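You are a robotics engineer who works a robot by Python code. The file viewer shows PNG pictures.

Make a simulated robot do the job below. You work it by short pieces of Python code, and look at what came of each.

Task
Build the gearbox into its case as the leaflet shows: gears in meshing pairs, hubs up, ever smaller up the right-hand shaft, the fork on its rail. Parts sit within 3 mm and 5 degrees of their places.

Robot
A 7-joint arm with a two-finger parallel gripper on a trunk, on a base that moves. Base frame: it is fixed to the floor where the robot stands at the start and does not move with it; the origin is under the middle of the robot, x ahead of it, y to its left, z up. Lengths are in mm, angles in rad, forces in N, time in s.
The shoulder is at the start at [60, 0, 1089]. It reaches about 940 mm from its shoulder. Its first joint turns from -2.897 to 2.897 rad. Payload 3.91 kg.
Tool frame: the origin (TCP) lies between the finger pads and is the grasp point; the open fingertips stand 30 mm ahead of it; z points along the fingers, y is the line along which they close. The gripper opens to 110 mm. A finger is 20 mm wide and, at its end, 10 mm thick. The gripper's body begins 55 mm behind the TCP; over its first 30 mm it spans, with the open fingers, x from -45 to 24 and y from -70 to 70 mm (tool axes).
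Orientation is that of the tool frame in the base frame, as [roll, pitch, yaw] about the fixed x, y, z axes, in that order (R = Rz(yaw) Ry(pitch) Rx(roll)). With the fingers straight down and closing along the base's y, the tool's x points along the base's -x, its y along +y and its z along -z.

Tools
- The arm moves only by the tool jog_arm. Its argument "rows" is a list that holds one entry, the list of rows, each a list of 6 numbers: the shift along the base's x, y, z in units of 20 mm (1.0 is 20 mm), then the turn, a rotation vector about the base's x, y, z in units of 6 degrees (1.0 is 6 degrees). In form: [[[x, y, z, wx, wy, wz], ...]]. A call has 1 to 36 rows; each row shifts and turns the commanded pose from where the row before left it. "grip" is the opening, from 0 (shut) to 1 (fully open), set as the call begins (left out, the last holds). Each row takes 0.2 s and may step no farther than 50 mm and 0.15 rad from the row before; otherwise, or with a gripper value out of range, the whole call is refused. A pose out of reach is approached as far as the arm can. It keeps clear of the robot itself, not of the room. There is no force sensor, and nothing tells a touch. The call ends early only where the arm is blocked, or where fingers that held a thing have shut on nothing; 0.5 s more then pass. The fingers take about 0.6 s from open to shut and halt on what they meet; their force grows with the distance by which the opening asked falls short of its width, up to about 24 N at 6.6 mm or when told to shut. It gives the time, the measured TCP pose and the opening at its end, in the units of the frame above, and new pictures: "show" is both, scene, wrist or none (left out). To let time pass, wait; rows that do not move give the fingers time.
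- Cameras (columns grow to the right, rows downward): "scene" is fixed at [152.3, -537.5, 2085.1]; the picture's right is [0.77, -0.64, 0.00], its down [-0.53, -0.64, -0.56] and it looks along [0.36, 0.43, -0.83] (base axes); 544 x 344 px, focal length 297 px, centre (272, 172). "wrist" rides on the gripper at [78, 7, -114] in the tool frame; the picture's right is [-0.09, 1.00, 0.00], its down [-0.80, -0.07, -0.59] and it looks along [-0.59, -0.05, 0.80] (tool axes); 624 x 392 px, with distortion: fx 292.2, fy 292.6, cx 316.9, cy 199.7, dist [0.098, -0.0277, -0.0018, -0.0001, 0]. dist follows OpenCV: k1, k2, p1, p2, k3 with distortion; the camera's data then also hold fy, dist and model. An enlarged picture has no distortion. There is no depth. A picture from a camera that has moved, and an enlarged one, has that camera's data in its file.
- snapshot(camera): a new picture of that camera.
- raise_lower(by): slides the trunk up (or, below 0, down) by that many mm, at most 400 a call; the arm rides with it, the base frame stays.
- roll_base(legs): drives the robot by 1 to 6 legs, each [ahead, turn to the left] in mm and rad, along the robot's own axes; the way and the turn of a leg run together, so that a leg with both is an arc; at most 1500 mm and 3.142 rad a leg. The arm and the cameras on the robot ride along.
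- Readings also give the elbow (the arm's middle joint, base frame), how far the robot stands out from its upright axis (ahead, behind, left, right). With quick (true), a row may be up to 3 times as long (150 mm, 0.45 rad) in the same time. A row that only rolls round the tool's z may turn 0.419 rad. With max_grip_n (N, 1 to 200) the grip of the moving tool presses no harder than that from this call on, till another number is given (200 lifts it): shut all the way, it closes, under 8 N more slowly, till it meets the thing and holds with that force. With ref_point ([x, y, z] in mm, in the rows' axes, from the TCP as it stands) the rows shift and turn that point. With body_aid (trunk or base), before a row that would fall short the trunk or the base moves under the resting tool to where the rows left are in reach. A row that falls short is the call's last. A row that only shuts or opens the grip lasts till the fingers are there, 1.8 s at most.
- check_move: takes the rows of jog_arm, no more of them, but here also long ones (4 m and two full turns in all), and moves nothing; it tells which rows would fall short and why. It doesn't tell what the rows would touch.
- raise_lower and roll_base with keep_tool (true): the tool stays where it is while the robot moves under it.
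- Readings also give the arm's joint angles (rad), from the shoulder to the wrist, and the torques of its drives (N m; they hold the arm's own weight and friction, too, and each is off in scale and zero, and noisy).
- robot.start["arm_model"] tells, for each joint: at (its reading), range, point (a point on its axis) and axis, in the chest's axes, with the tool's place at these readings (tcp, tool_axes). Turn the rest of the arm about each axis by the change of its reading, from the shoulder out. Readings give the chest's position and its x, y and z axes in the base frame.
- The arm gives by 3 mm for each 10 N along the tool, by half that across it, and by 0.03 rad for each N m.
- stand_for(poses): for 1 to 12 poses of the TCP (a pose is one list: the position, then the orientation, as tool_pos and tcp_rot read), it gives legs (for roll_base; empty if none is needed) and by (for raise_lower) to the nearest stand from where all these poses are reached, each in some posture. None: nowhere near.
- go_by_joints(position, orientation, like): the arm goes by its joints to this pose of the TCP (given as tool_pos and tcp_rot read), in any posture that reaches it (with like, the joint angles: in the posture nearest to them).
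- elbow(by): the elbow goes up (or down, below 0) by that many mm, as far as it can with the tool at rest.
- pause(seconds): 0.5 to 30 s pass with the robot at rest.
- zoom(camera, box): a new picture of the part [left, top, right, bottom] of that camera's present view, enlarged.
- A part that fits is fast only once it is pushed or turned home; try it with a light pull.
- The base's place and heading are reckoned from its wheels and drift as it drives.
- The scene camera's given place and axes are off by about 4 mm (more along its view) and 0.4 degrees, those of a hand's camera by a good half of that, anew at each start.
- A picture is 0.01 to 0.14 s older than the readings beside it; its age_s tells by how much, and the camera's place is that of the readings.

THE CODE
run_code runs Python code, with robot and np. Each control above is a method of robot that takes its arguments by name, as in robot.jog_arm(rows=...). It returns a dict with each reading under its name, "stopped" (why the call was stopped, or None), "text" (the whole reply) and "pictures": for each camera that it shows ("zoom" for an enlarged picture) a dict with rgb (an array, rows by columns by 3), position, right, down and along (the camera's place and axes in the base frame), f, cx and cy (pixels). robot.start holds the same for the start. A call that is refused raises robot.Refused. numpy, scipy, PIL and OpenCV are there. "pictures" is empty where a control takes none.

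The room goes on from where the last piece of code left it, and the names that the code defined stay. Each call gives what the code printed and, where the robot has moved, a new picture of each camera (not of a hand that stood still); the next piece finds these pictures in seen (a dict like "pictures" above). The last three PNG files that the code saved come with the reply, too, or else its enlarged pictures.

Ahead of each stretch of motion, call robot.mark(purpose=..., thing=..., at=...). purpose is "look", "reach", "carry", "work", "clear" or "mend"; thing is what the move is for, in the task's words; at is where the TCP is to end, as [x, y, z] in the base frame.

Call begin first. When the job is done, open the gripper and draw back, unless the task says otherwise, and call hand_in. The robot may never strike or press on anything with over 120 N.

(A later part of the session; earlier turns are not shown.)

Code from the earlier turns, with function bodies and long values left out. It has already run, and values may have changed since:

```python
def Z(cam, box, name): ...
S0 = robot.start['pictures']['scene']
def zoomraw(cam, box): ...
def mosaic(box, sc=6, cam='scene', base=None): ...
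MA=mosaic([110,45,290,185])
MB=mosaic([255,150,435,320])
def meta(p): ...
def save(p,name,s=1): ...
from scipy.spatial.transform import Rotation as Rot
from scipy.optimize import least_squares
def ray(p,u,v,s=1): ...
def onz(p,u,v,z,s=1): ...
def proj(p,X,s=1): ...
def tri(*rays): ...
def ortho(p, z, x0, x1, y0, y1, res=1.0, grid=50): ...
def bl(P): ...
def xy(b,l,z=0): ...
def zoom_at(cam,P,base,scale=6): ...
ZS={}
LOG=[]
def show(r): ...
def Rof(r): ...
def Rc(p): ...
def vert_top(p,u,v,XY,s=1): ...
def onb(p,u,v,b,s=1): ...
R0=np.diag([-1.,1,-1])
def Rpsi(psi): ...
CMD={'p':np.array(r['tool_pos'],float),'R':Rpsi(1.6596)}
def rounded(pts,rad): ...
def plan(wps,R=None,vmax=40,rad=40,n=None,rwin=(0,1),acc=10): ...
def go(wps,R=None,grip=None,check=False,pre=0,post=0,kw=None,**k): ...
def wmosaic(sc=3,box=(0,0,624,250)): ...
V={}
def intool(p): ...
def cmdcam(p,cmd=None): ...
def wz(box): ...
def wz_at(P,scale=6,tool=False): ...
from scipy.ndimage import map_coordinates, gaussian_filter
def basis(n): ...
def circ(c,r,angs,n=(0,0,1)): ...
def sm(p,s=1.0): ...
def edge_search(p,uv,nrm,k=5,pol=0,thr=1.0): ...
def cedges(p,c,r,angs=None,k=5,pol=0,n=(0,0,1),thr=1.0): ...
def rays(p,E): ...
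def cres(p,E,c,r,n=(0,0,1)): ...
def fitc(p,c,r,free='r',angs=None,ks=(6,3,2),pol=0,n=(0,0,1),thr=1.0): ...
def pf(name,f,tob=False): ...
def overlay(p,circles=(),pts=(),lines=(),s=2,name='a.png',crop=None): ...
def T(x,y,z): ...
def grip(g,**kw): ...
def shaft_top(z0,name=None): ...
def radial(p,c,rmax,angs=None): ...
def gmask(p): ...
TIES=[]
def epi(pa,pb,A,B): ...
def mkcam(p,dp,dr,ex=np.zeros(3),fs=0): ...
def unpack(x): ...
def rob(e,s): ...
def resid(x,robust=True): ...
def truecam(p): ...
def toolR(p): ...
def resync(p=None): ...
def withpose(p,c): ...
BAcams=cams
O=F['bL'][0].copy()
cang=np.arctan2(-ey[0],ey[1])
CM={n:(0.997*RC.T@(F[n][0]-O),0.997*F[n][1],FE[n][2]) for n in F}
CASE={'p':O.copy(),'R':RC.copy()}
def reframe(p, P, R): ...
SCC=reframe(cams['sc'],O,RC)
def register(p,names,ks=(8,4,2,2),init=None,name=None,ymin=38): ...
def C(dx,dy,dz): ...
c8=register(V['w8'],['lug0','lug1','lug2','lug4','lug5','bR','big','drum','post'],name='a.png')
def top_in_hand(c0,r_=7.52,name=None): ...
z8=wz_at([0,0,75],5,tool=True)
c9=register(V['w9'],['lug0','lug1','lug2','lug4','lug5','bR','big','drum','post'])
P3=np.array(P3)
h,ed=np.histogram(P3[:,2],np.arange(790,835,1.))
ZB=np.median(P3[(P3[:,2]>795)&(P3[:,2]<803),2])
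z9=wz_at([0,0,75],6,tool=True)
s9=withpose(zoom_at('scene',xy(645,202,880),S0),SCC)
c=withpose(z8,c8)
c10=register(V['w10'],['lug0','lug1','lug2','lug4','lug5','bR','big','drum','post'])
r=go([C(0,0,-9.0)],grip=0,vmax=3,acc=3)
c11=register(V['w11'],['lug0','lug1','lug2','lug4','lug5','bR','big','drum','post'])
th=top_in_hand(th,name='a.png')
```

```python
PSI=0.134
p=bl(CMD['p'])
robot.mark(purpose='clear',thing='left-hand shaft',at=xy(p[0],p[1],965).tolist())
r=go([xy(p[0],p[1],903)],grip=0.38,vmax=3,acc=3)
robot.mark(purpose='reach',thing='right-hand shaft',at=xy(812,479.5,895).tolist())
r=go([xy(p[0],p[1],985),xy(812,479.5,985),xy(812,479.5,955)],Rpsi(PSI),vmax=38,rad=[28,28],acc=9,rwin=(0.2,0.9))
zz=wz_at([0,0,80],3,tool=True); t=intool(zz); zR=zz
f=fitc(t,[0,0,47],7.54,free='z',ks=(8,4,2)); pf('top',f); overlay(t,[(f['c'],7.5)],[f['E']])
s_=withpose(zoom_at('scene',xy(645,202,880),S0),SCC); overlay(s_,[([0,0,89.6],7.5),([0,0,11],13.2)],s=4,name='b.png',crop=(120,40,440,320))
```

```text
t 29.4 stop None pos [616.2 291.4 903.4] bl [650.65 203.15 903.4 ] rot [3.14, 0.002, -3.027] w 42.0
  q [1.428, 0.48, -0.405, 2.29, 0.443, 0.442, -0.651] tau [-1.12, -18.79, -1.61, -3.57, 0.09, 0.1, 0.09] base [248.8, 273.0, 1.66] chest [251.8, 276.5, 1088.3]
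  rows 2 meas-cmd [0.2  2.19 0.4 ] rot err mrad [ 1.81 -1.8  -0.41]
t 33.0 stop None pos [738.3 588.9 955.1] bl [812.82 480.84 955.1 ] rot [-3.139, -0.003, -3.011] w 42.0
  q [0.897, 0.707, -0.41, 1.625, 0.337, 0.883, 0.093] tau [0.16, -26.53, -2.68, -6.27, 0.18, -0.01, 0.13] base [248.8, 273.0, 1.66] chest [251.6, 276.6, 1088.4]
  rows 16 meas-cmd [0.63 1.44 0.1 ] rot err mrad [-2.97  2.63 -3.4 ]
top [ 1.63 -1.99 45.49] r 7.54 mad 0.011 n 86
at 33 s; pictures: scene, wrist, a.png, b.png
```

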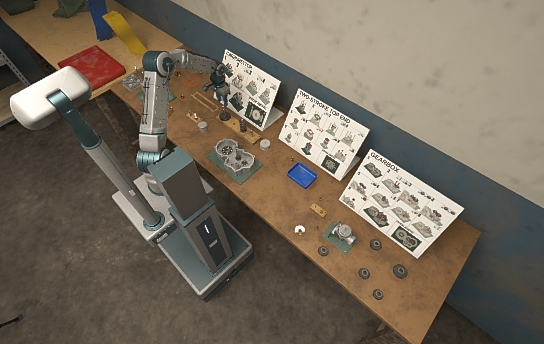

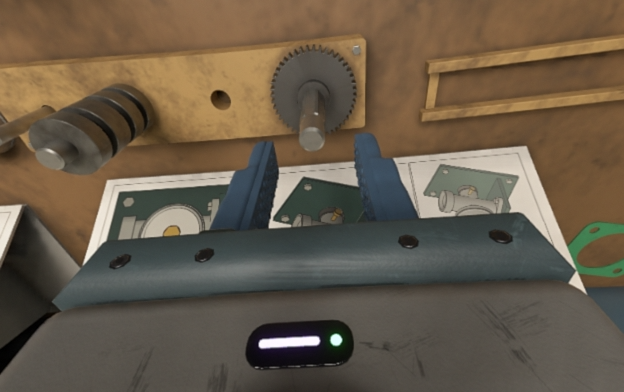

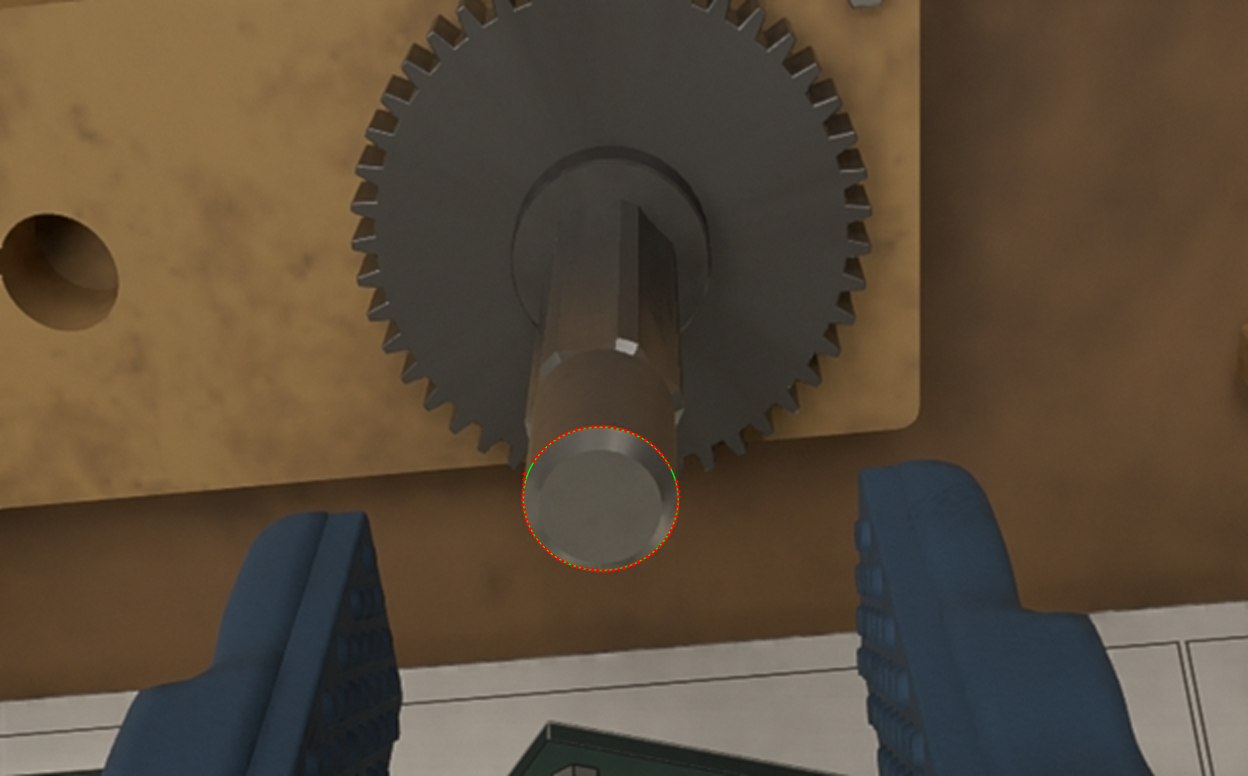

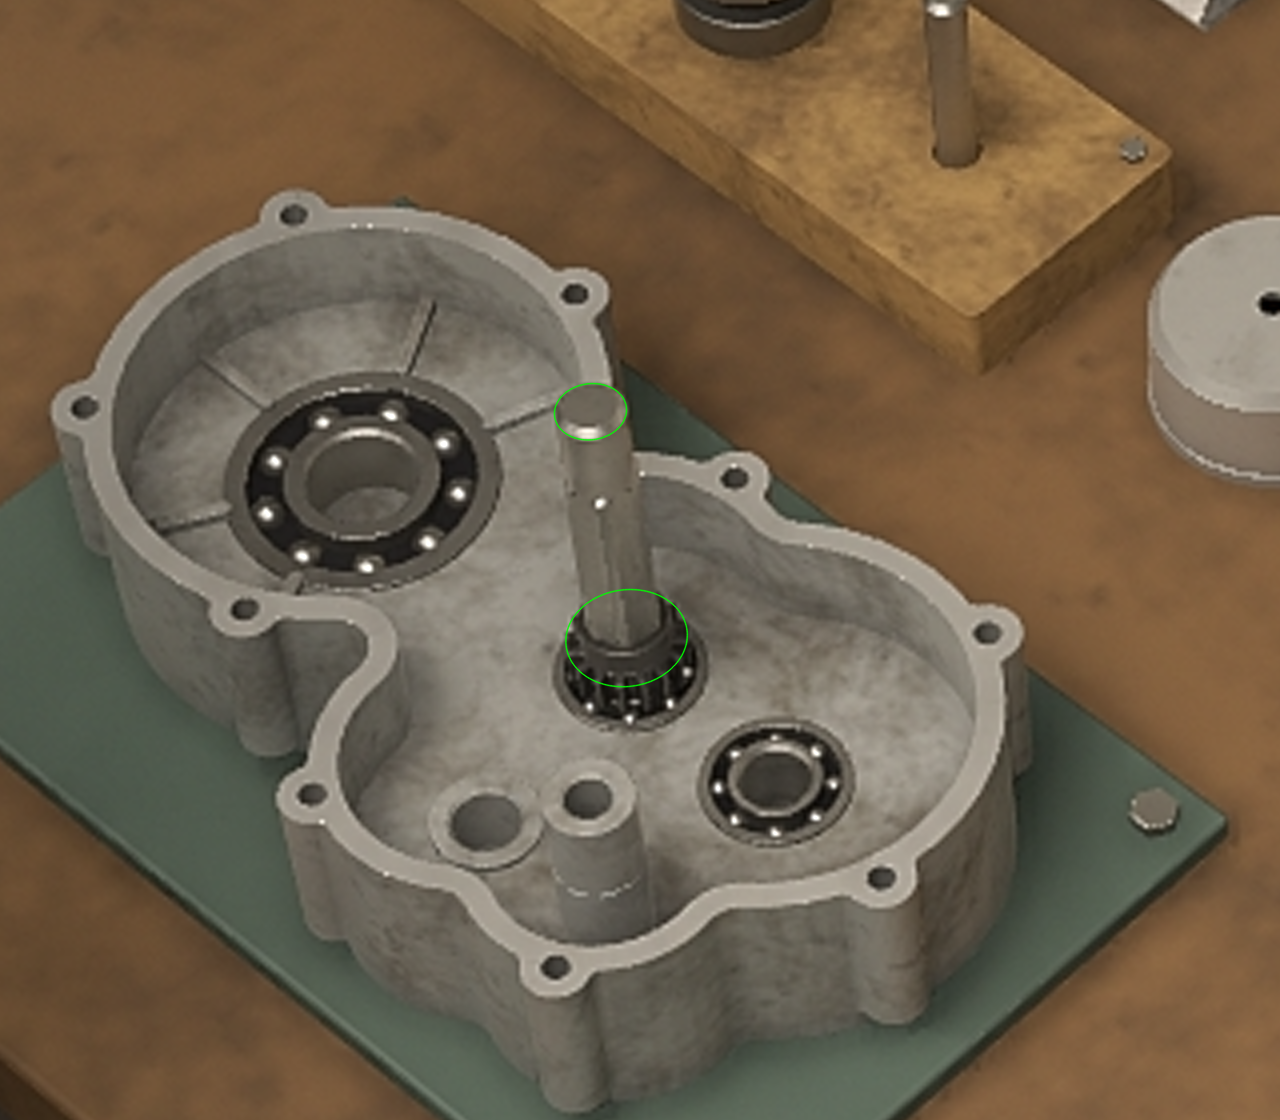

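```python
r=go([T(1.3,-1.8,20),T(1.3,-1.8,60)],vmax=18,acc=8)
r=grip(0)
def fit_multi(t,c0,r_,dzs=(0,-1,1,-2,2),free='z',ks=(5,3,2),**k):
    best=None
    for dz in dzs:
        try: f=fitc(t,np.array(c0,float)+[0,0,dz],r_,free=free,ks=ks,**k)
        except Exception: continue
        f['score']=(np.abs(cres(t,f['E'],f['c'],f['r']))<0.05).sum()
        if best is None or f['score']>best['score']: best=f
    return best
def top_in_hand(c0,r_=7.52,name=None):
    z=wz_at(c0,6,tool=True); t=intool(z); f=fit_multi(t,c0,r_); pf('top in hand',f)
    if name: overlay(t,[(f['c'],r_)],[f['E']],name=name)
    return f['c']
th=top_in_hand([0.3,-0.2,-14.5],name='a.png')
zg_=wz_at([0,0,64],3.5,tool=True); save(zg_,'b.png',2)
```

```text
t 34.4 stop None pos [737.  586.6 894.7] bl [811.22 478.75 894.7 ] rot [-3.137, -0.003, -3.011] w 42.0
  q [0.927, 0.798, -0.37, 1.653, 0.379, 0.764, 0.058] tau [0.09, -27.46, -2.39, -5.89, 0.2, 0.02, 0.03] base [248.8, 273.0, 1.66] chest [251.8, 276.6, 1088.4]
  rows 6 meas-cmd [ 0.38  1.1  -0.3 ] rot err mrad [-4.95  2.37 -3.4 ]
t 35.2 stop None pos [737.  586.7 894.7] bl [811.23 478.85 894.7 ] rot [-3.139, -0.003, -3.011] w 16.7
  q [0.927, 0.798, -0.37, 1.653, 0.379, 0.764, 0.058] tau [0.15, -27.91, -2.6, -5.62, 0.13, 0.06, 0.06] base [248.8, 273.0, 1.66] chest [251.7, 276.6, 1088.4]
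  meas-cmd [ 0.38  1.2  -0.3 ] rot err mrad [-2.97  2.63 -3.4 ]
top in hand [  0.76  -0.34 -14.96] r 7.52 mad 0.015 n 85
at 35 s; pictures: scene, wrist, a.png, b.png
```

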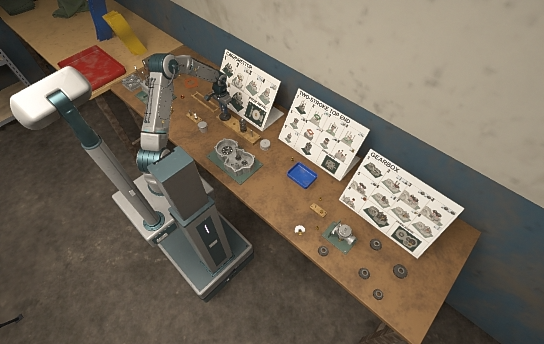

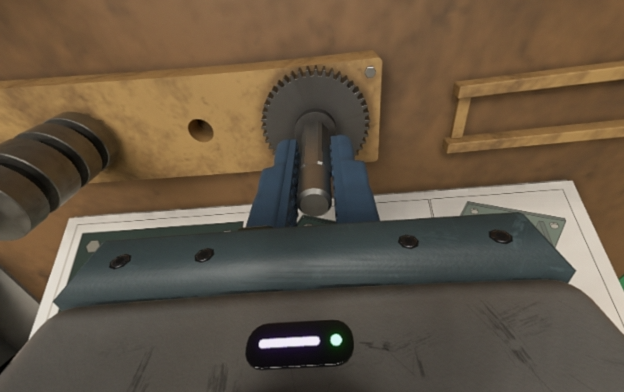

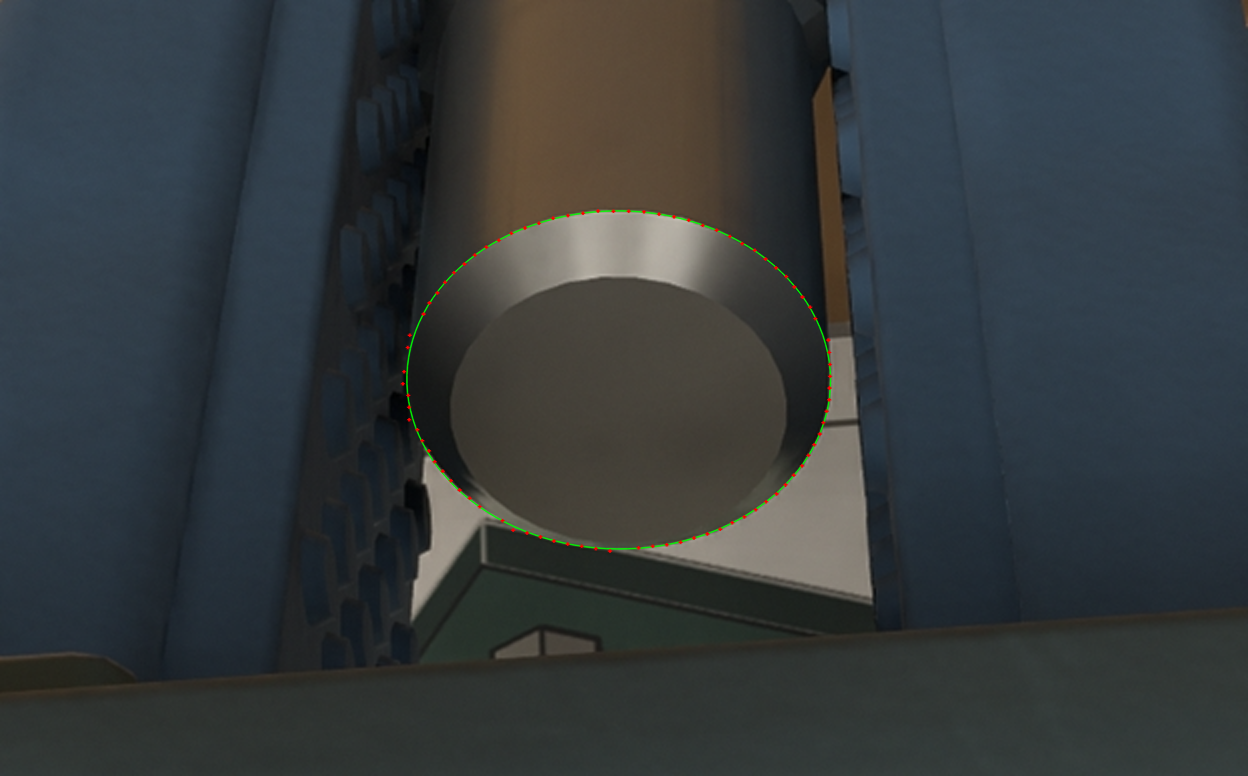

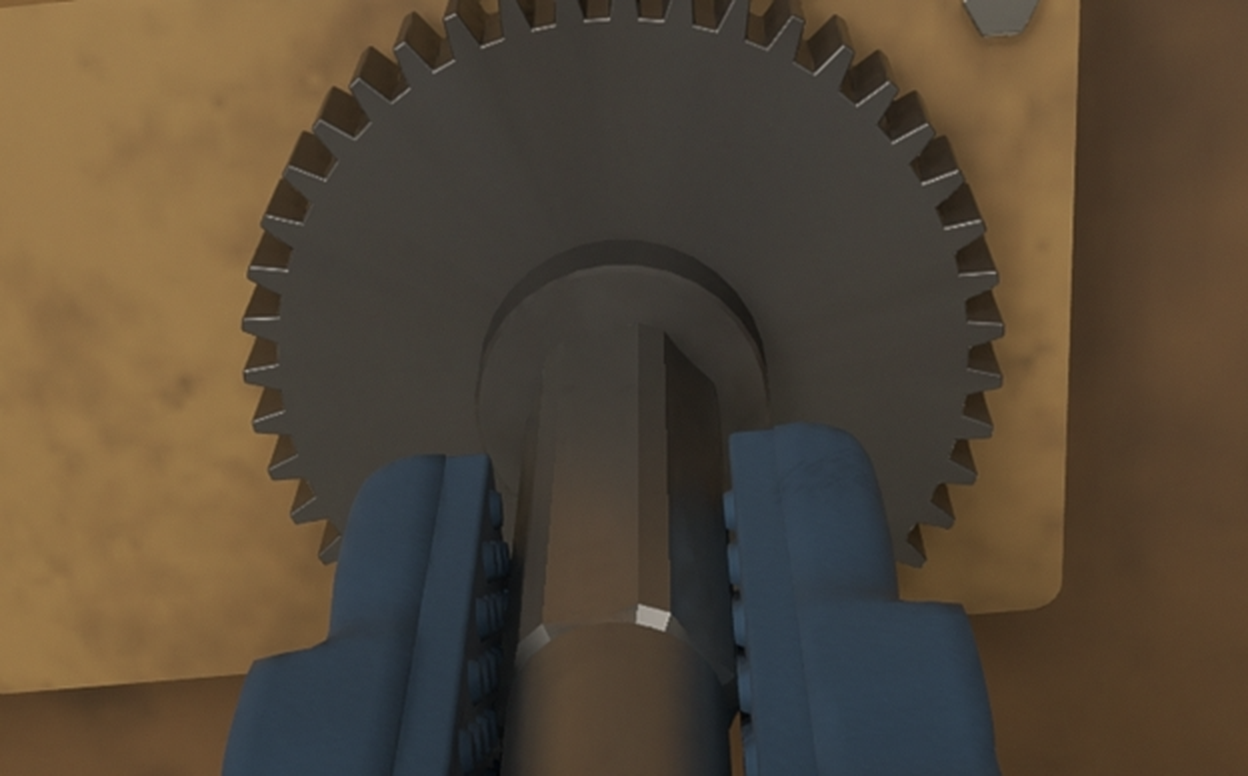

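```python
t=intool(zg_)
tp=np.array([(255,427),(245,379),(243,329),(250,273),(264,220),(286,171),(315,125),(352,84),(396,49),(1003,334),(998,280),(985,226),(962,176),(933,130),(895,88),(851,51),(1001,382),(991,432),(975,479)])/2
s=least_squares(lambda x:cres(t,tp,[x[0],x[1],th[2]+78.6],x[2]),[0,0,34]); print('gear',s.x,np.abs(s.fun).mean())
gc=np.array([s.x[0],s.x[1],th[2]+78.6])
def phase_of(P,c,N):
    a=np.arctan2(P[:,1]-c[1],P[:,0]-c[0]); z=np.exp(1j*N*a).mean(); return np.degrees(np.angle(z))/N,abs(z)
P=np.array([R0@onz(t,u,v,gc[2]) for u,v in tp])
ph,q=phase_of(P,R0@gc,44); print('phase',ph,q)
def wrap(a,p): return (a+p/2)%p-p/2
def mesh_turn(ph_new,Nn,dir_new,ph_old,No):
    # dir_new: direction (deg) from the new gear to the old one
    off=wrap(ph_old+180/No-(dir_new+180),360/No)   # gap of old gear, ccw from line
    want=dir_new-off*No/Nn
    return wrap(want-ph_new,360/Nn)
dpsi=mesh_turn(ph,44,90,173.1,16); print('turn',dpsi)
robot.mark(purpose='carry',thing='right-hand shaft',at=xy(650,156,903).tolist())
p=bl(CMD['p'])
r=go([xy(p[0],p[1],968),xy(728,385,968),xy(724,150,968),xy(654,149,968),xy(654,149,955)],Rpsi(cang+np.radians(dpsi)),grip=0,vmax=26,rad=[35,50,35,10],acc=5,rwin=(0.2,0.8))
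if r['stopped']: resync()
V['w12']=wmosaic()
c12=register(V['w12'],['lug0','lug1','lug2','lug3','lug5','big','drum','post'],name='a.png')
th=top_in_hand(th); print(c12['P']+c12['R']@th)
z12=wz_at([0,15,90],3,tool=True); save(z12,'b.png',2)
```

```text
gear [ 0.49  0.03 34.26] 0.03516464607594154
phase 2.59731721724787 0.968725214943043
turn 4.002682782752145
t 40.4 stop None pos [628.9 238.6 953.8] bl [655.91 149.1  953.8 ] rot [-3.14, 0.0, -2.94] w 16.7
  q [1.491, 0.394, -0.482, 2.201, 0.314, 0.609, -0.744] tau [-0.52, -19.05, -1.65, -6.06, 0.1, 0.05, 0.08] base [248.8, 273.0, 1.66] chest [251.8, 276.4, 1088.4]
  rows 24 meas-cmd [ 1.88  0.36 -1.2 ] rot err mrad [-1.56 -0.32 -4.88]
reg [-0.5  -0.54 -0.02  0.74  0.48  1.23] {'lug0': (72, 0.09), 'lug1': (72, 0.09), 'lug2': (72, 0.07), 'lug3': (72, 0.08), 'lug5': (72, 0.06), 'big': (72, 0.29), 'drum': (42, 0.27), 'post': (54, 0.24)}
  TCP in case [  5.1  -51.75 125.07] tilt/yaw mrad [-1.88 -0.05 65.81]
top in hand [  0.76  -0.27 -14.93] r 7.52 mad 0.012 n 79
[  4.36 -52.05 140.  ]
at 40 s; pictures: scene, wrist, a.png, b.png
```

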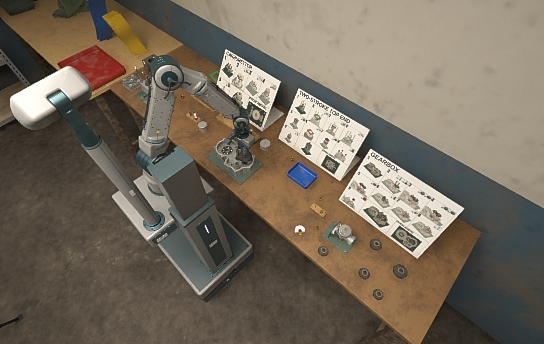

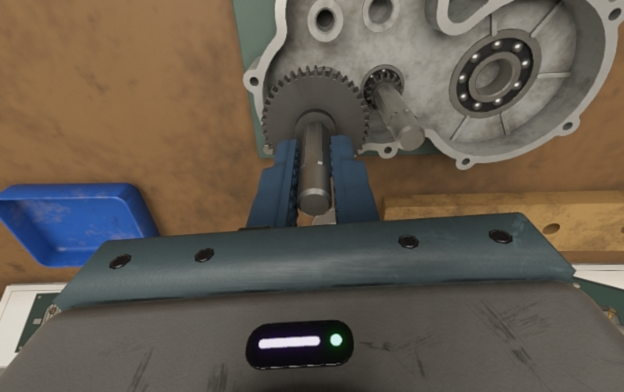

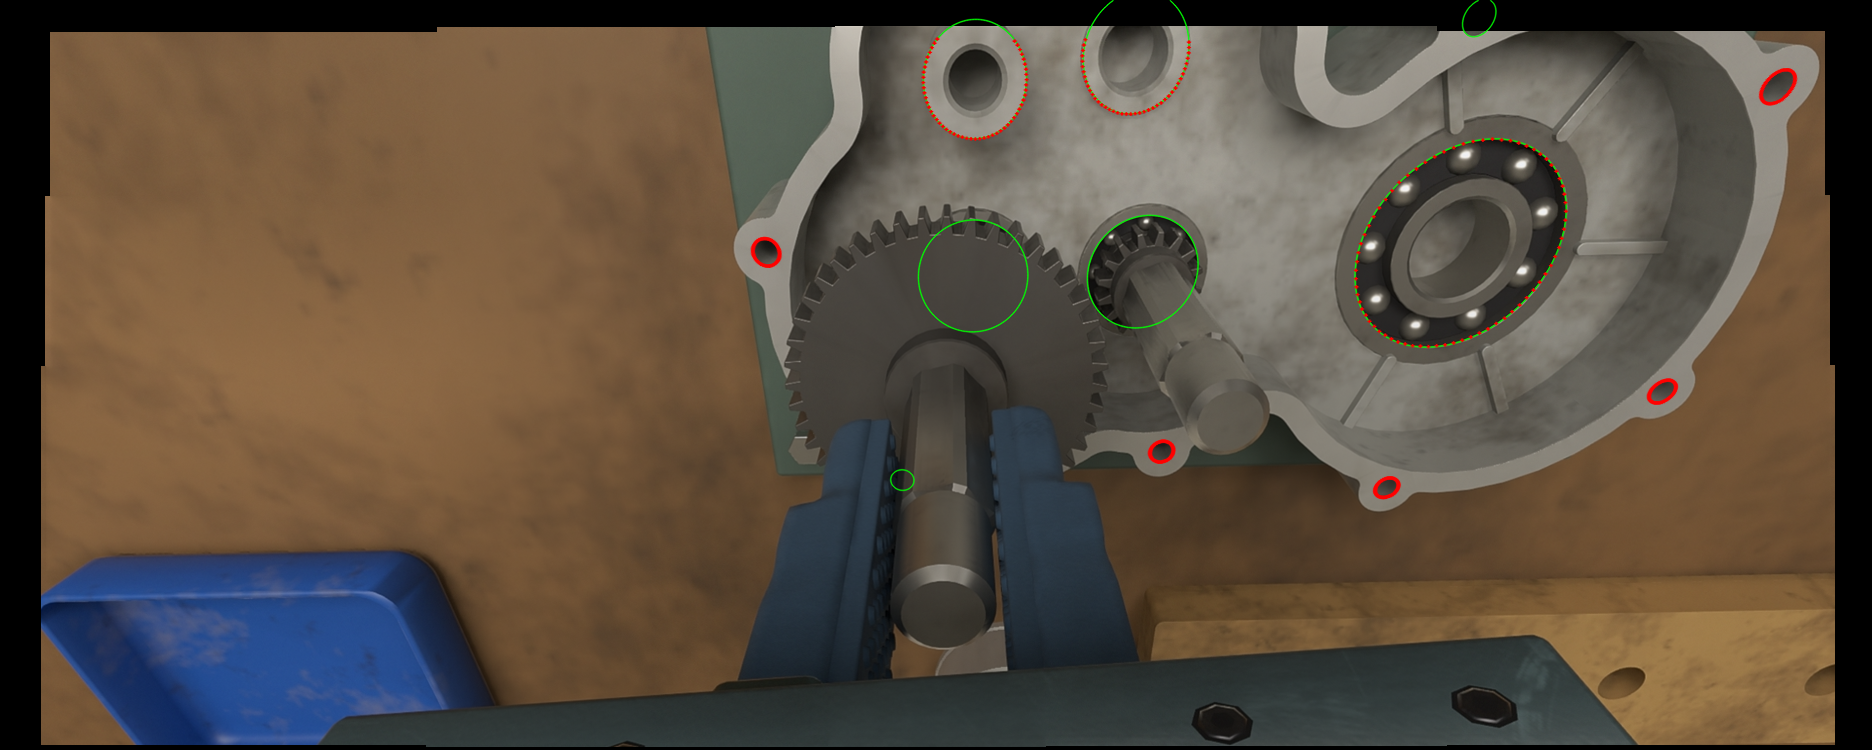

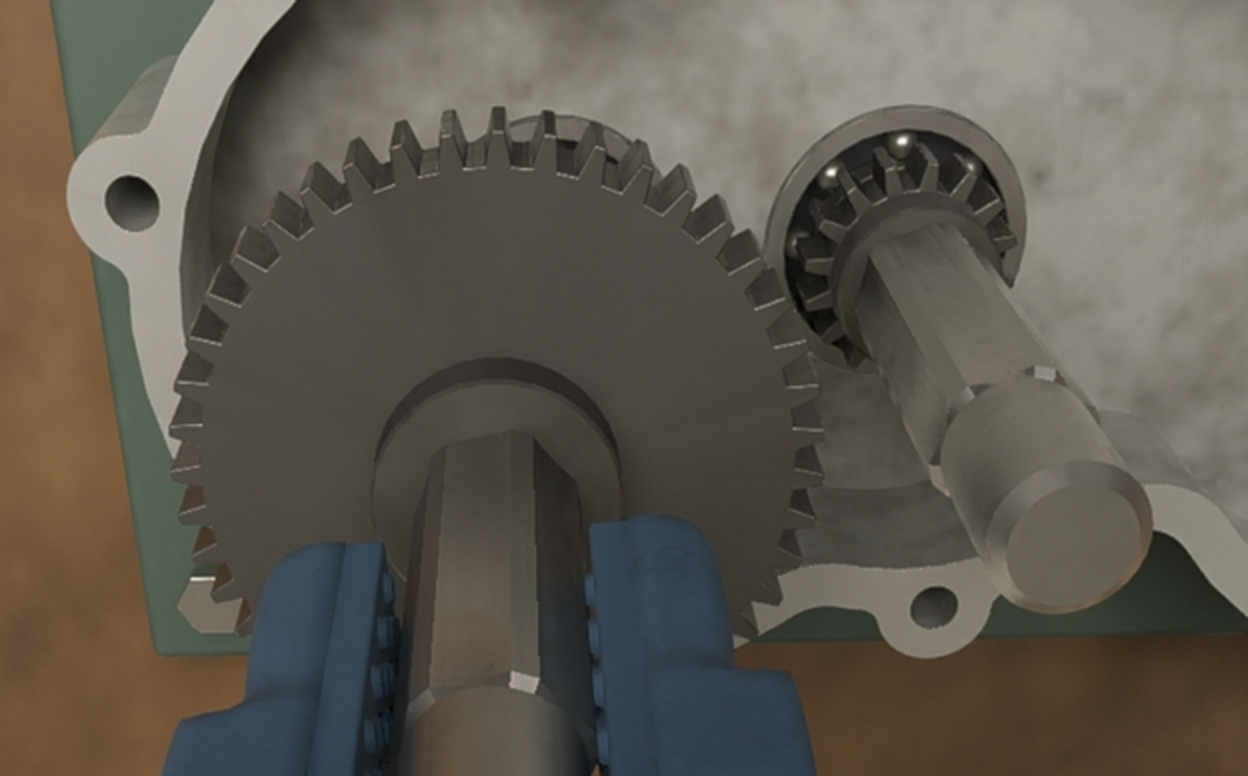

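```python
def gear_poly(N,ph):
    rt,rr=0.75*N+1.25,0.75*N-1.87; wt,wr=0.55,1.25; out=[]
    for k in range(N):
        a=np.radians(ph)+2*np.pi*k/N
        for r_,w_ in ((rr,-wr),(rt,-wt),(rt,wt),(rr,wr)):
            out.append([r_*np.cos(a+w_/r_),r_*np.sin(a+w_/r_),0])
    return np.array(out)
def gear_samples(N,ph,sect=None):
    P=gear_poly(N,ph); Q=np.roll(P,-1,0); S=[];D=[]
    for i in range(len(P)):
        for f_ in ((.25,.5,.75) if i%2==0 else (.5,)):
            S.append(P[i]*(1-f_)+Q[i]*f_); d=Q[i]-P[i]; D.append(d/np.linalg.norm(d))
    return np.array(S),np.array(D)
def fit_gear(p,N,c,sect=(0,360),freez=False,Rg=np.eye(3),search=0,ph0=None):
    c=np.array(c,float); im=sm(p); gy,gx=np.gradient(im.mean(2))
    def sel(S): return ((np.degrees(np.arctan2(S[:,1],S[:,0]))-sect[0])%360)<=(sect[1]-sect[0])
    def geo(c,ph,m=None):
        S,D=gear_samples(N,ph); m=sel(S) if m is None else m
        uv=proj(p,c+S[m]@Rg.T); tg=proj(p,c+(S[m]+.1*D[m])@Rg.T)-uv
        nr=np.stack([tg[:,1],-tg[:,0]],1); return uv,nr/np.linalg.norm(nr,axis=1)[:,None],m
    best=(-1,)
    for ph in (np.arange(0,360/N,360/N/20) if ph0 is None else [ph0]):
        uv0,nr,m=geo(c,ph)
        for dx in np.arange(-search,search+.01,.25):
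            for dy in np.arange(-search,search+.01,.25):
                uv=uv0+proj(p,c+[dx,dy,0])-proj(p,c)-.5
                g=np.abs(map_coordinates(gx,uv.T[::-1],order=1)*nr[:,0]+map_coordinates(gy,uv.T[::-1],order=1)*nr[:,1])
                sc=np.sqrt(np.minimum(g,8)).mean()
                if sc>best[0]: best=(sc,ph,c+[dx,dy,0])
    _,ph,c=best
    for k in (2.5,1.5):
        uv,nr,m=geo(c,ph); Es=[edge_search(p,uv[i:i+1],nr[i:i+1],k,0,0.8) for i in range(len(uv))]
        ok=np.array([len(e)>0 for e in Es]); E=np.vstack(Es)
        def res(x):
            uv,nr,_=geo(np.array([x[0],x[1],x[3] if freez else c[2]]),x[2],m); return ((E-uv[ok])*nr[ok]).sum(1)
        s=least_squares(res,[c[0],c[1],ph]+([c[2]] if freez else []),loss='cauchy',f_scale=.5)
        c=np.array([s.x[0],s.x[1],s.x[3] if freez else c[2]]); ph=s.x[2]
    P=gear_poly(N,ph)@Rg.T+c
    print('gear',N,c,'phase %.2f score %.2f mad %.2f n %d/%d'%(ph,best[0],np.median(np.abs(s.fun)),ok.sum(),len(ok)))
    return dict(c=c,ph=ph,line=np.vstack([P,P[:1]]),E=E,N=N)
c=withpose(z12,c12)
g1=fit_gear(c,44,c12['P']+c12['R']@gc,(60,300),search=.5)
g0=fit_gear(c,16,[0,0,11],(100,300),search=.25)
fl=fitc(c,[0,0,89.6],7.53,free=''); pf('left top',fl)
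overlay(c,[(fl['c'],7.5)],[],[g1['line'],g0['line']],s=3,crop=(60,30,620,330))
print('turn',mesh_turn(g1['ph'],44,90,g0['ph'],16))
```

```text
gear 44 [  4.52 -52.04  61.42] phase 6.44 score 2.16 mad 0.26 n 211/235
gear 16 [-0.04 -0.06 11.  ] phase 16.58 score 2.65 mad 0.35 n 69/72
left top [-0.13 -0.06 89.6 ] r 7.53 mad 0.020 n 83
turn -0.19154567702035852
at 40 s; pictures: a.png
```

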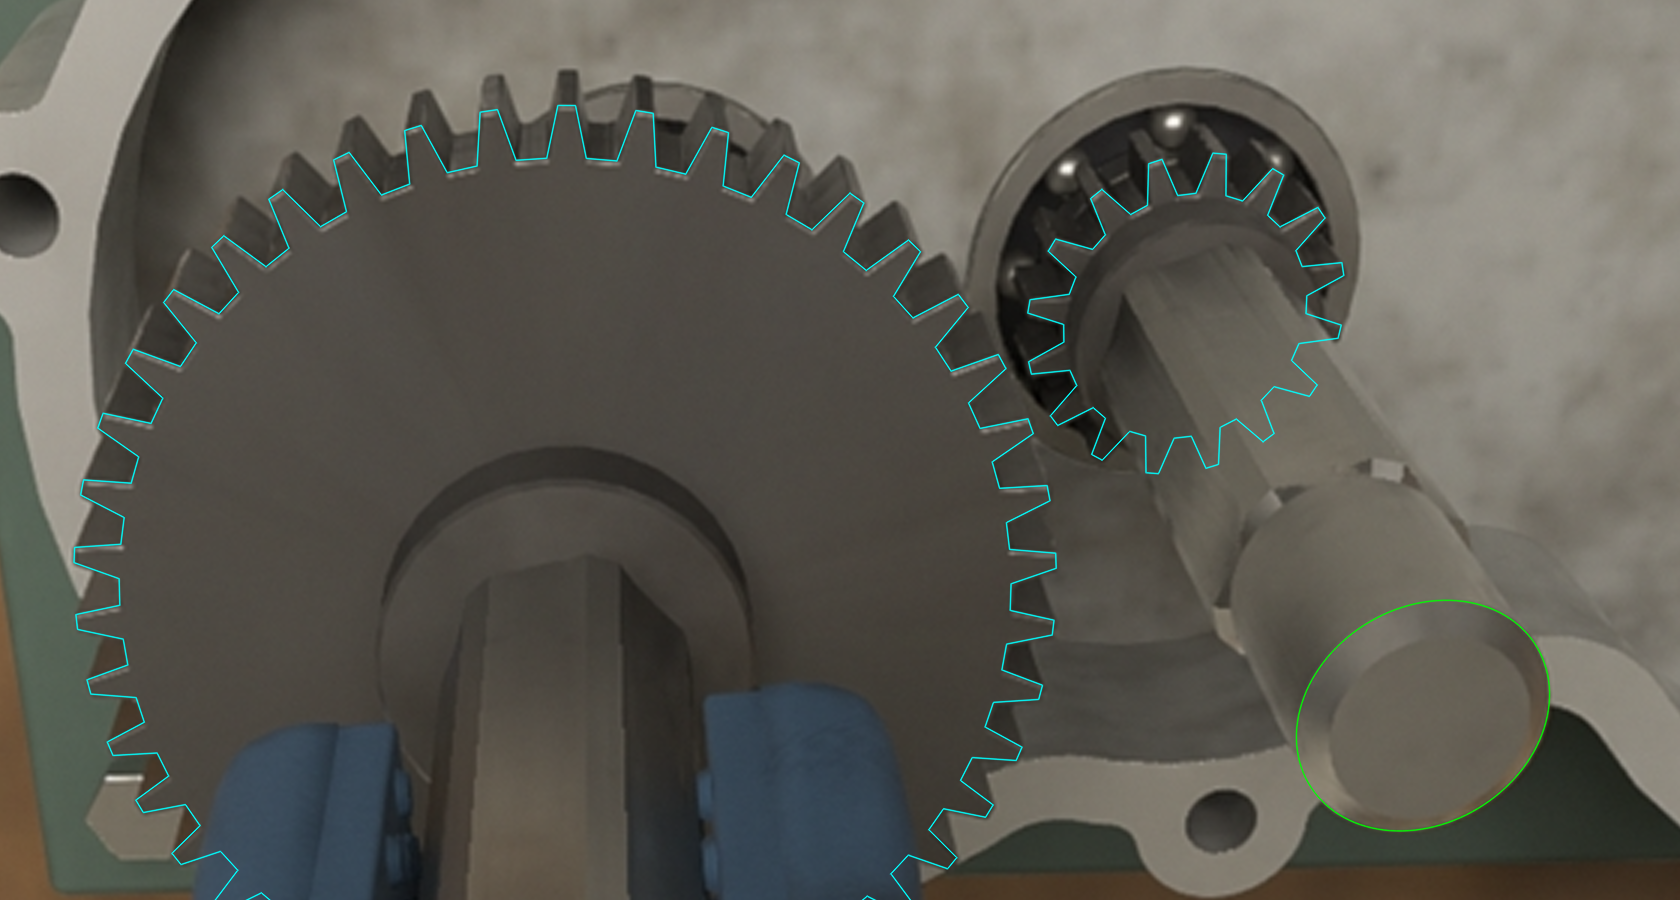

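```python
def Rturn(deg): return Rot.from_rotvec([0,0,np.radians(deg)]).as_matrix()@CMD['R']
r=go([C(-4.55,7.05,-18),C(-4.55,7.05,-53.5)],Rturn(-0.19),grip=0,vmax=7,acc=3,rad=7,rwin=(0,.5))
if r['stopped']: resync()
V['w13']=wmosaic()
c13=register(V['w13'],['lug1','lug2','lug5','big','drum','post'],name='a.png')
th=top_in_hand(th); print(c13['P']+c13['R']@th)
z13=wz_at([0,15,80],3,tool=True); c=withpose(z13,c13)
g1=fit_gear(c,44,c13['P']+c13['R']@(th+[-.2,.2,78.6]),(90,290),search=.5)
g0=fit_gear(c,16,[0,0,11],(100,280),search=.25)
overlay(c,[],[],[g1['line'],g0['line']],s=3,crop=(60,30,620,330),name='b.png')
```

```text
t 42.7 stop None pos [622.5 245.4 905. ] bl [650.51 156.72 905.  ] rot [-3.141, 0.005, -2.941] w 16.7
  q [1.56, 0.496, -0.391, 2.243, 0.417, 0.466, -0.826] tau [-0.32, -16.1, -0.14, -2.68, 0.19, -0.03, 0.1] base [248.7, 273.0, 1.66] chest [251.3, 276.5, 1088.6]
  rows 11 meas-cmd [0.94 0.79 3.5 ] rot err mrad [ 0.42 -5.02 -2.56]
reg [ 1.25 -0.38 -1.69  0.52  0.47  1.81] {'lug1': (72, 0.1), 'lug2': (72, 0.07), 'lug5': (72, 0.13), 'big': (70, 0.29), 'drum': (63, 0.32), 'post': (72, 0.33)}
  TCP in case [  0.39 -45.    74.52] tilt/yaw mrad [-1.2  -2.87 64.86]
top in hand [  0.55  -0.26 -14.92] r 7.52 mad 0.011 n 87
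[ -0.19 -45.28  89.44]
gear 44 [ -0.15 -45.26  10.84] phase 6.38 score 2.29 mad 0.26 n 175/194
gear 16 [-0.01 -0.1  11.  ] phase 16.44 score 2.63 mad 0.28 n 63/64
at 43 s; pictures: scene, wrist, a.png, b.png
```

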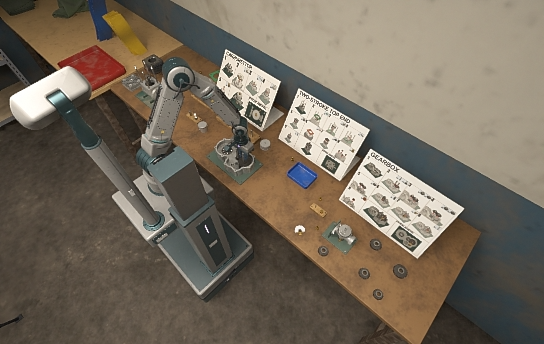

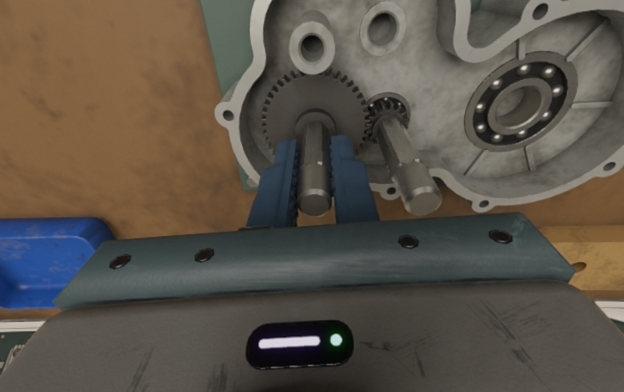

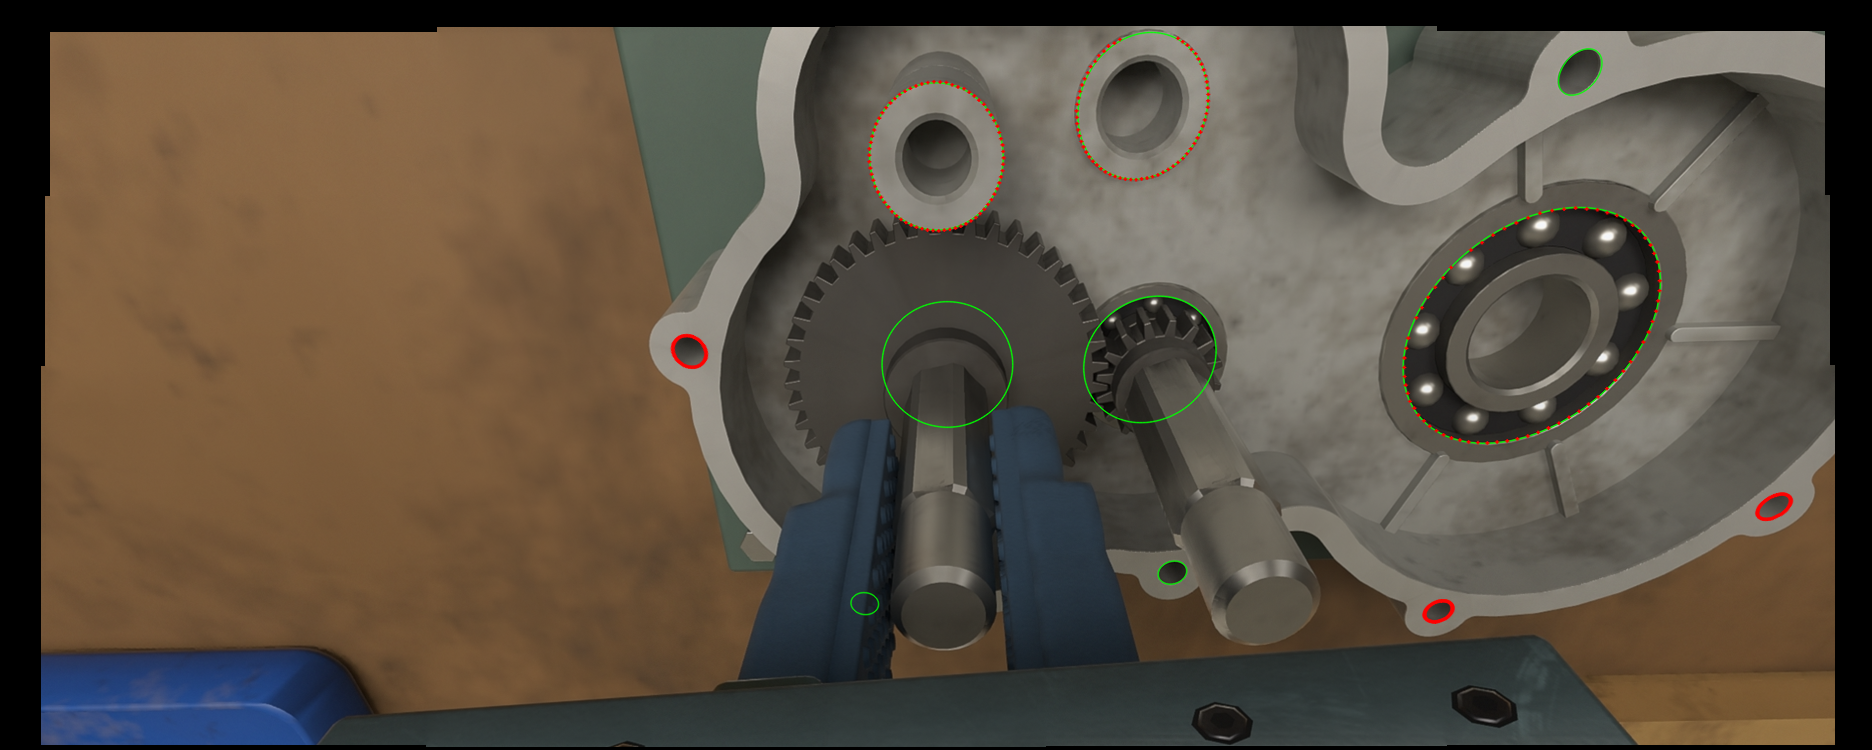

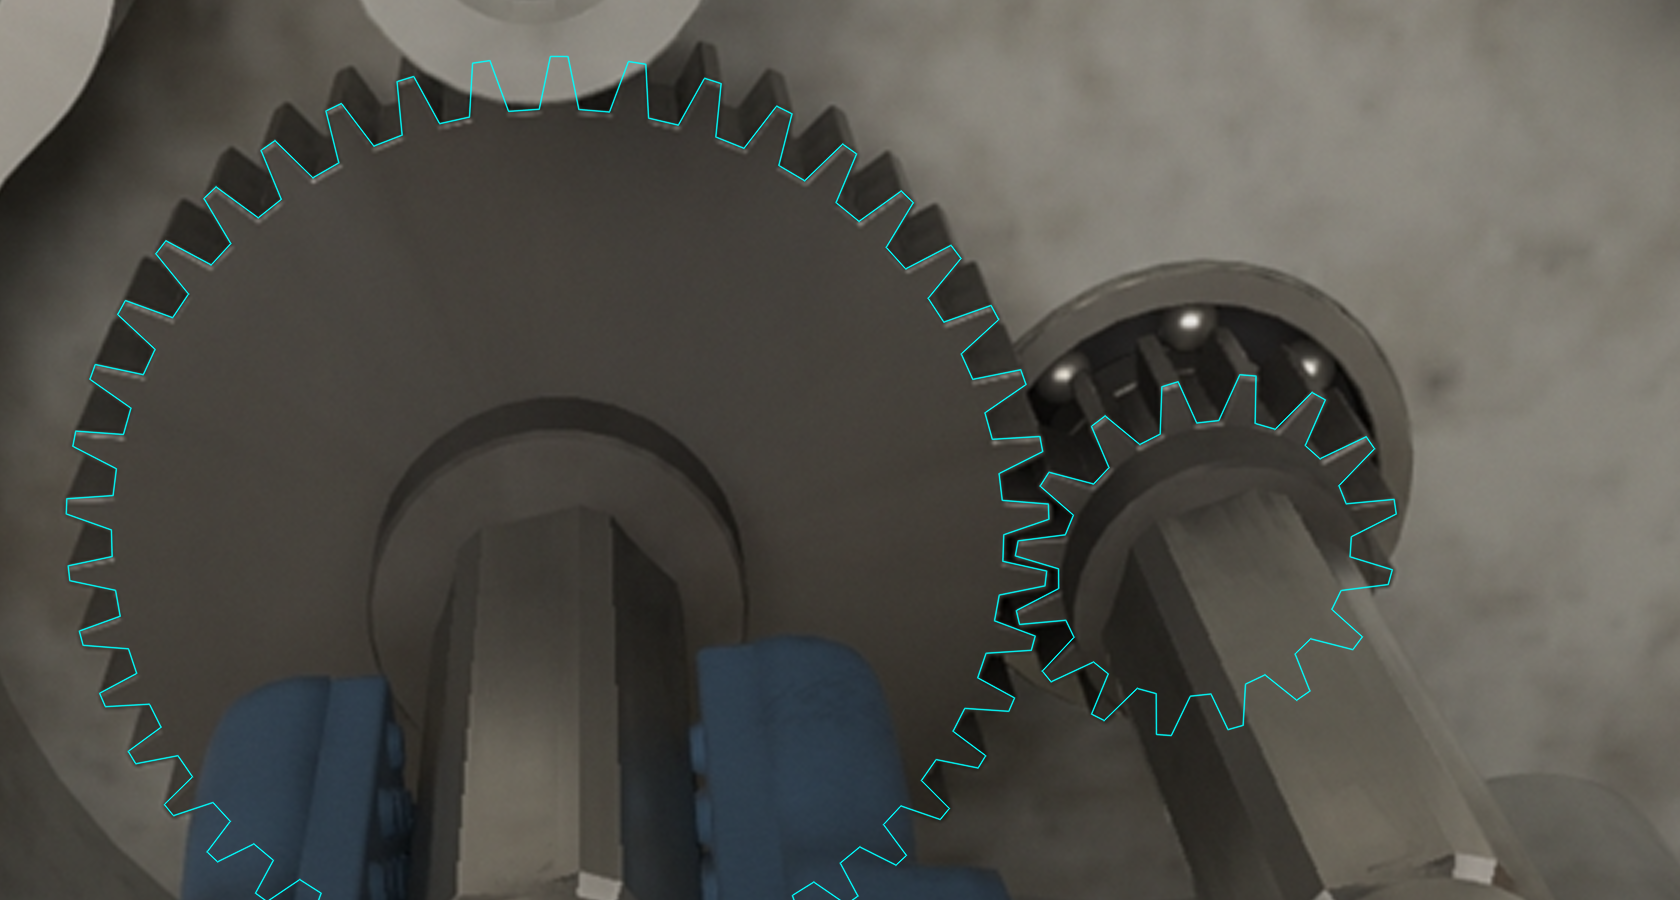

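```python
zp=wz_at(CASE['p']+CASE['R']@CM['post'][0],6); cp=withpose(zp,c13)
f1=fitc(cp,CM['post'][0]-[0,0,1],5.1,pol=1); pf('post bore',f1); f2=fitc(cp,CM['post'][0],6.1,pol=1); pf('post cham',f2)
o,d=ray(cp,*(proj(cp,onz(c13,938,169,20)))); print('floor',o+d*(CM['post'][0][0]+f1['r']-o[0])/d[0])
SA=withpose(MA,BAcams['sc']); SB=withpose(MB,BAcams['sc'])
g22p=onz(withpose(ZS['g21'],BAcams['sc']),*proj(ZS['g21'],np.array([645.4,1137.2,809])),814.5); print('g22',g22p,bl(g22p))
print('plate',[bl(onz(SA,u,v,803,1.5)) for u,v in [(222,456),(400,594),(601,465)]])
for nm,(ub,vb),(ut,vt) in [('s1',(290,338),(223,190)),('s2',(352,385),(291,243)),('s3',(430,345),(372,195)),('s4',(366,298),(305,150))]:
    for zb in (890,):
        B=onz(SA,ub,vb,zb,1.5); print(nm,bl(B),vert_top(SA,ut,vt,B,1.5)[2])
print('cyl',[bl(onz(SA,u,v,880,1.5)) for u,v in [(290,140),(372,198),(468,140),(392,85)]], bl(onz(SA,415,265,800,1.5)), bl(onz(SA,497,205,810,1.5)))
print('float',bl(onz(SA,608,262,805,1.5)),'bush',bl(onz(SA,653,459,810,1.5)),'fork',bl(onz(SA,555,569,815,1.5)))
save(MA['rgb'][40:420,40:460],'a.png',3)
print(bl(np.array(LOG[-1]['chest position'])))
```

```text
post bore [-50.1  -45.02  44.69] r 5.14 mad 0.005 n 90
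post cham [-50.1  -45.02  45.69] r 6.16 mad 0.008 n 90
floor [-45.02 -45.26  24.6 ]
g22 [ 650.44 1131.68  814.5 ] [ 801.06 1030.56  814.5 ]
plate [array([ 565.22, 1053.19,  803.  ]), array([568.77, 847.85, 803.  ]), array([737.42, 848.84, 803.  ])]
s1 [ 629.12 1010.08  890.  ] 1007.2822066351277
s2 [629.51 938.99 890.  ] 1002.8528813087362
s3 [688.38 933.77 890.  ] 1008.4353235151746
s4 [ 687.95 1006.7   890.  ] 1006.9325484906815
cyl [array([ 759.41, 1208.88,  880.  ]), array([ 760.14, 1108.47,  880.  ]), array([ 846.27, 1112.61,  880.  ]), array([ 848.07, 1208.72,  880.  ])] [ 780.4  1129.06  800.  ] [ 857.96 1128.29  810.  ]
float [ 875.8  1018.91  805.  ] bush [761.82 819.19 810.  ] fork [647.73 777.13 815.  ]
[ 287.21  238.99 1088.6 ]
at 43 s; pictures: a.png
```

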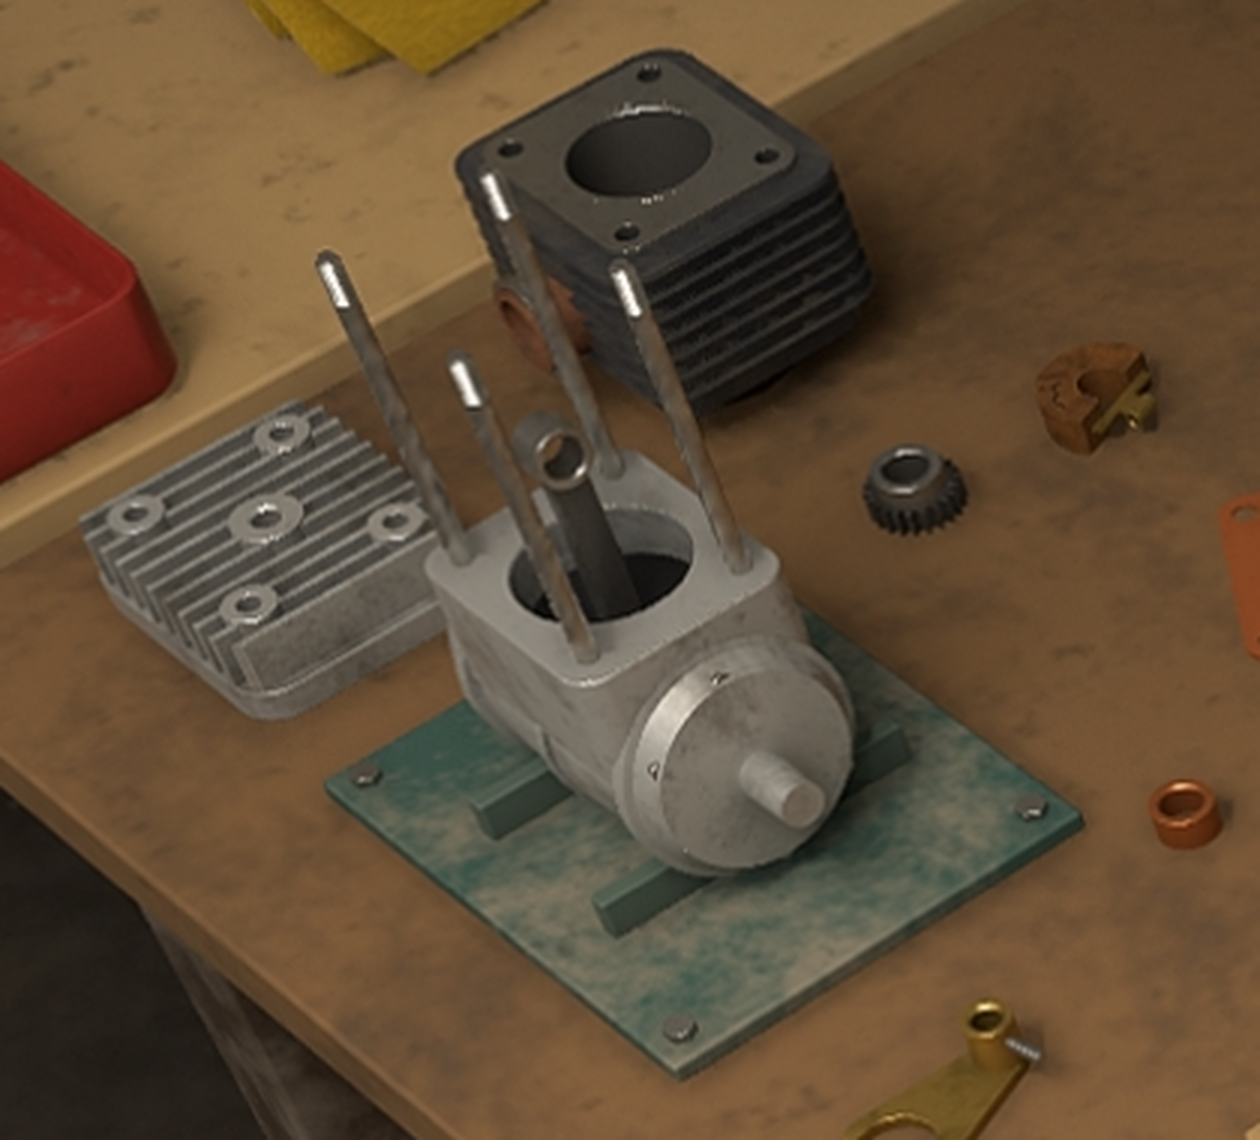

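```python
CM['post']=(np.array([-50.1,-45.02,45.69]),CM['post'][1],-1); CM['postc']=(np.array([-50.1,-45.02,45.69]),6.19,1)
p=bl(CMD['p'])
robot.mark(purpose='clear',thing='right-hand shaft',at=xy(p[0]+60,p[1]+90,1000).tolist())
r=go([xy(p[0],p[1],904.5)],grip=0.27,vmax=3,acc=3)
r=go([xy(p[0],p[1],1000),xy(p[0]+60,p[1]+90,1000)],vmax=32,acc=9,rad=38)
robot.mark(purpose='reach',thing='smallest gear',at=xy(801,1030,838).tolist())
def roll(legs,**k):
    b0=np.array(LOG[-1]['robot x, y, heading'])
    r=robot.roll_base(legs=legs,**k); LOG.append(r); show(r); print({k:r[k] for k in r if k in('cut short',)})
    print('base bl',bl(np.array(r['chest position']))); resync(); r['cmd']=(CMD['p'].copy(),CMD['R'].copy()); return r
r=roll([[310,0.045]])
go([xy(790,720,1000),xy(801,900,985),xy(801,985,950)],Rpsi(PSI+np.pi/2),check=True)
```

```text
t 43.5 stop None pos [620.1 244.4 904.5] bl [648.   156.06 904.5 ] rot [-3.141, 0.005, -2.941] w 29.5
  q [1.562, 0.496, -0.389, 2.248, 0.419, 0.463, -0.829] tau [-0.98, -19.55, -1.77, -4.86, 0.16, 0.11, 0.14] base [248.8, 273.0, 1.66] chest [251.7, 276.4, 1088.3]
  rows 1 meas-cmd [-1.46 -0.21  0.  ] rot err mrad [ 0.42 -5.02 -2.56]
t 45.8 stop None pos [ 668.   344.2 1000.4] bl [ 709.27  248.25 1000.4 ] rot [-3.139, 0.003, -2.941] w 29.5
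  q [1.227, 0.356, -0.487, 2.075, 0.237, 0.761, -0.403] tau [-0.33, -17.65, -1.11, -6.32, 0.22, 0.05, 0.09] base [248.8, 273.0, 1.66] chest [251.6, 276.5, 1088.4]
  rows 10 meas-cmd [-0.5   2.15  0.4 ] rot err mrad [-1.94 -3.46 -2.57]
t 48.1 stop None pos [ 632.2  669.7 1000. ] bl [ 718.95  575.57 1000.  ] rot [-3.14, 0.003, -2.892] w 29.5
  q [1.229, 0.356, -0.487, 2.075, 0.239, 0.759, -0.405] tau [-0.69, -17.84, -1.09, -6.69, 0.11, 0.09, 0.18] base [222.4, 585.9, 1.708] chest [218.6, 584.4, 1087.6]
{}
base bl [ 297.52  548.45 1087.6 ]
resync [ 631.78  670.34 1000.4 ] [ 718.63  576.26 1000.4 ] [ -1.14  -5.25 115.16]
15 every row is in reach
at 48 s; pictures: scene, wrist
```

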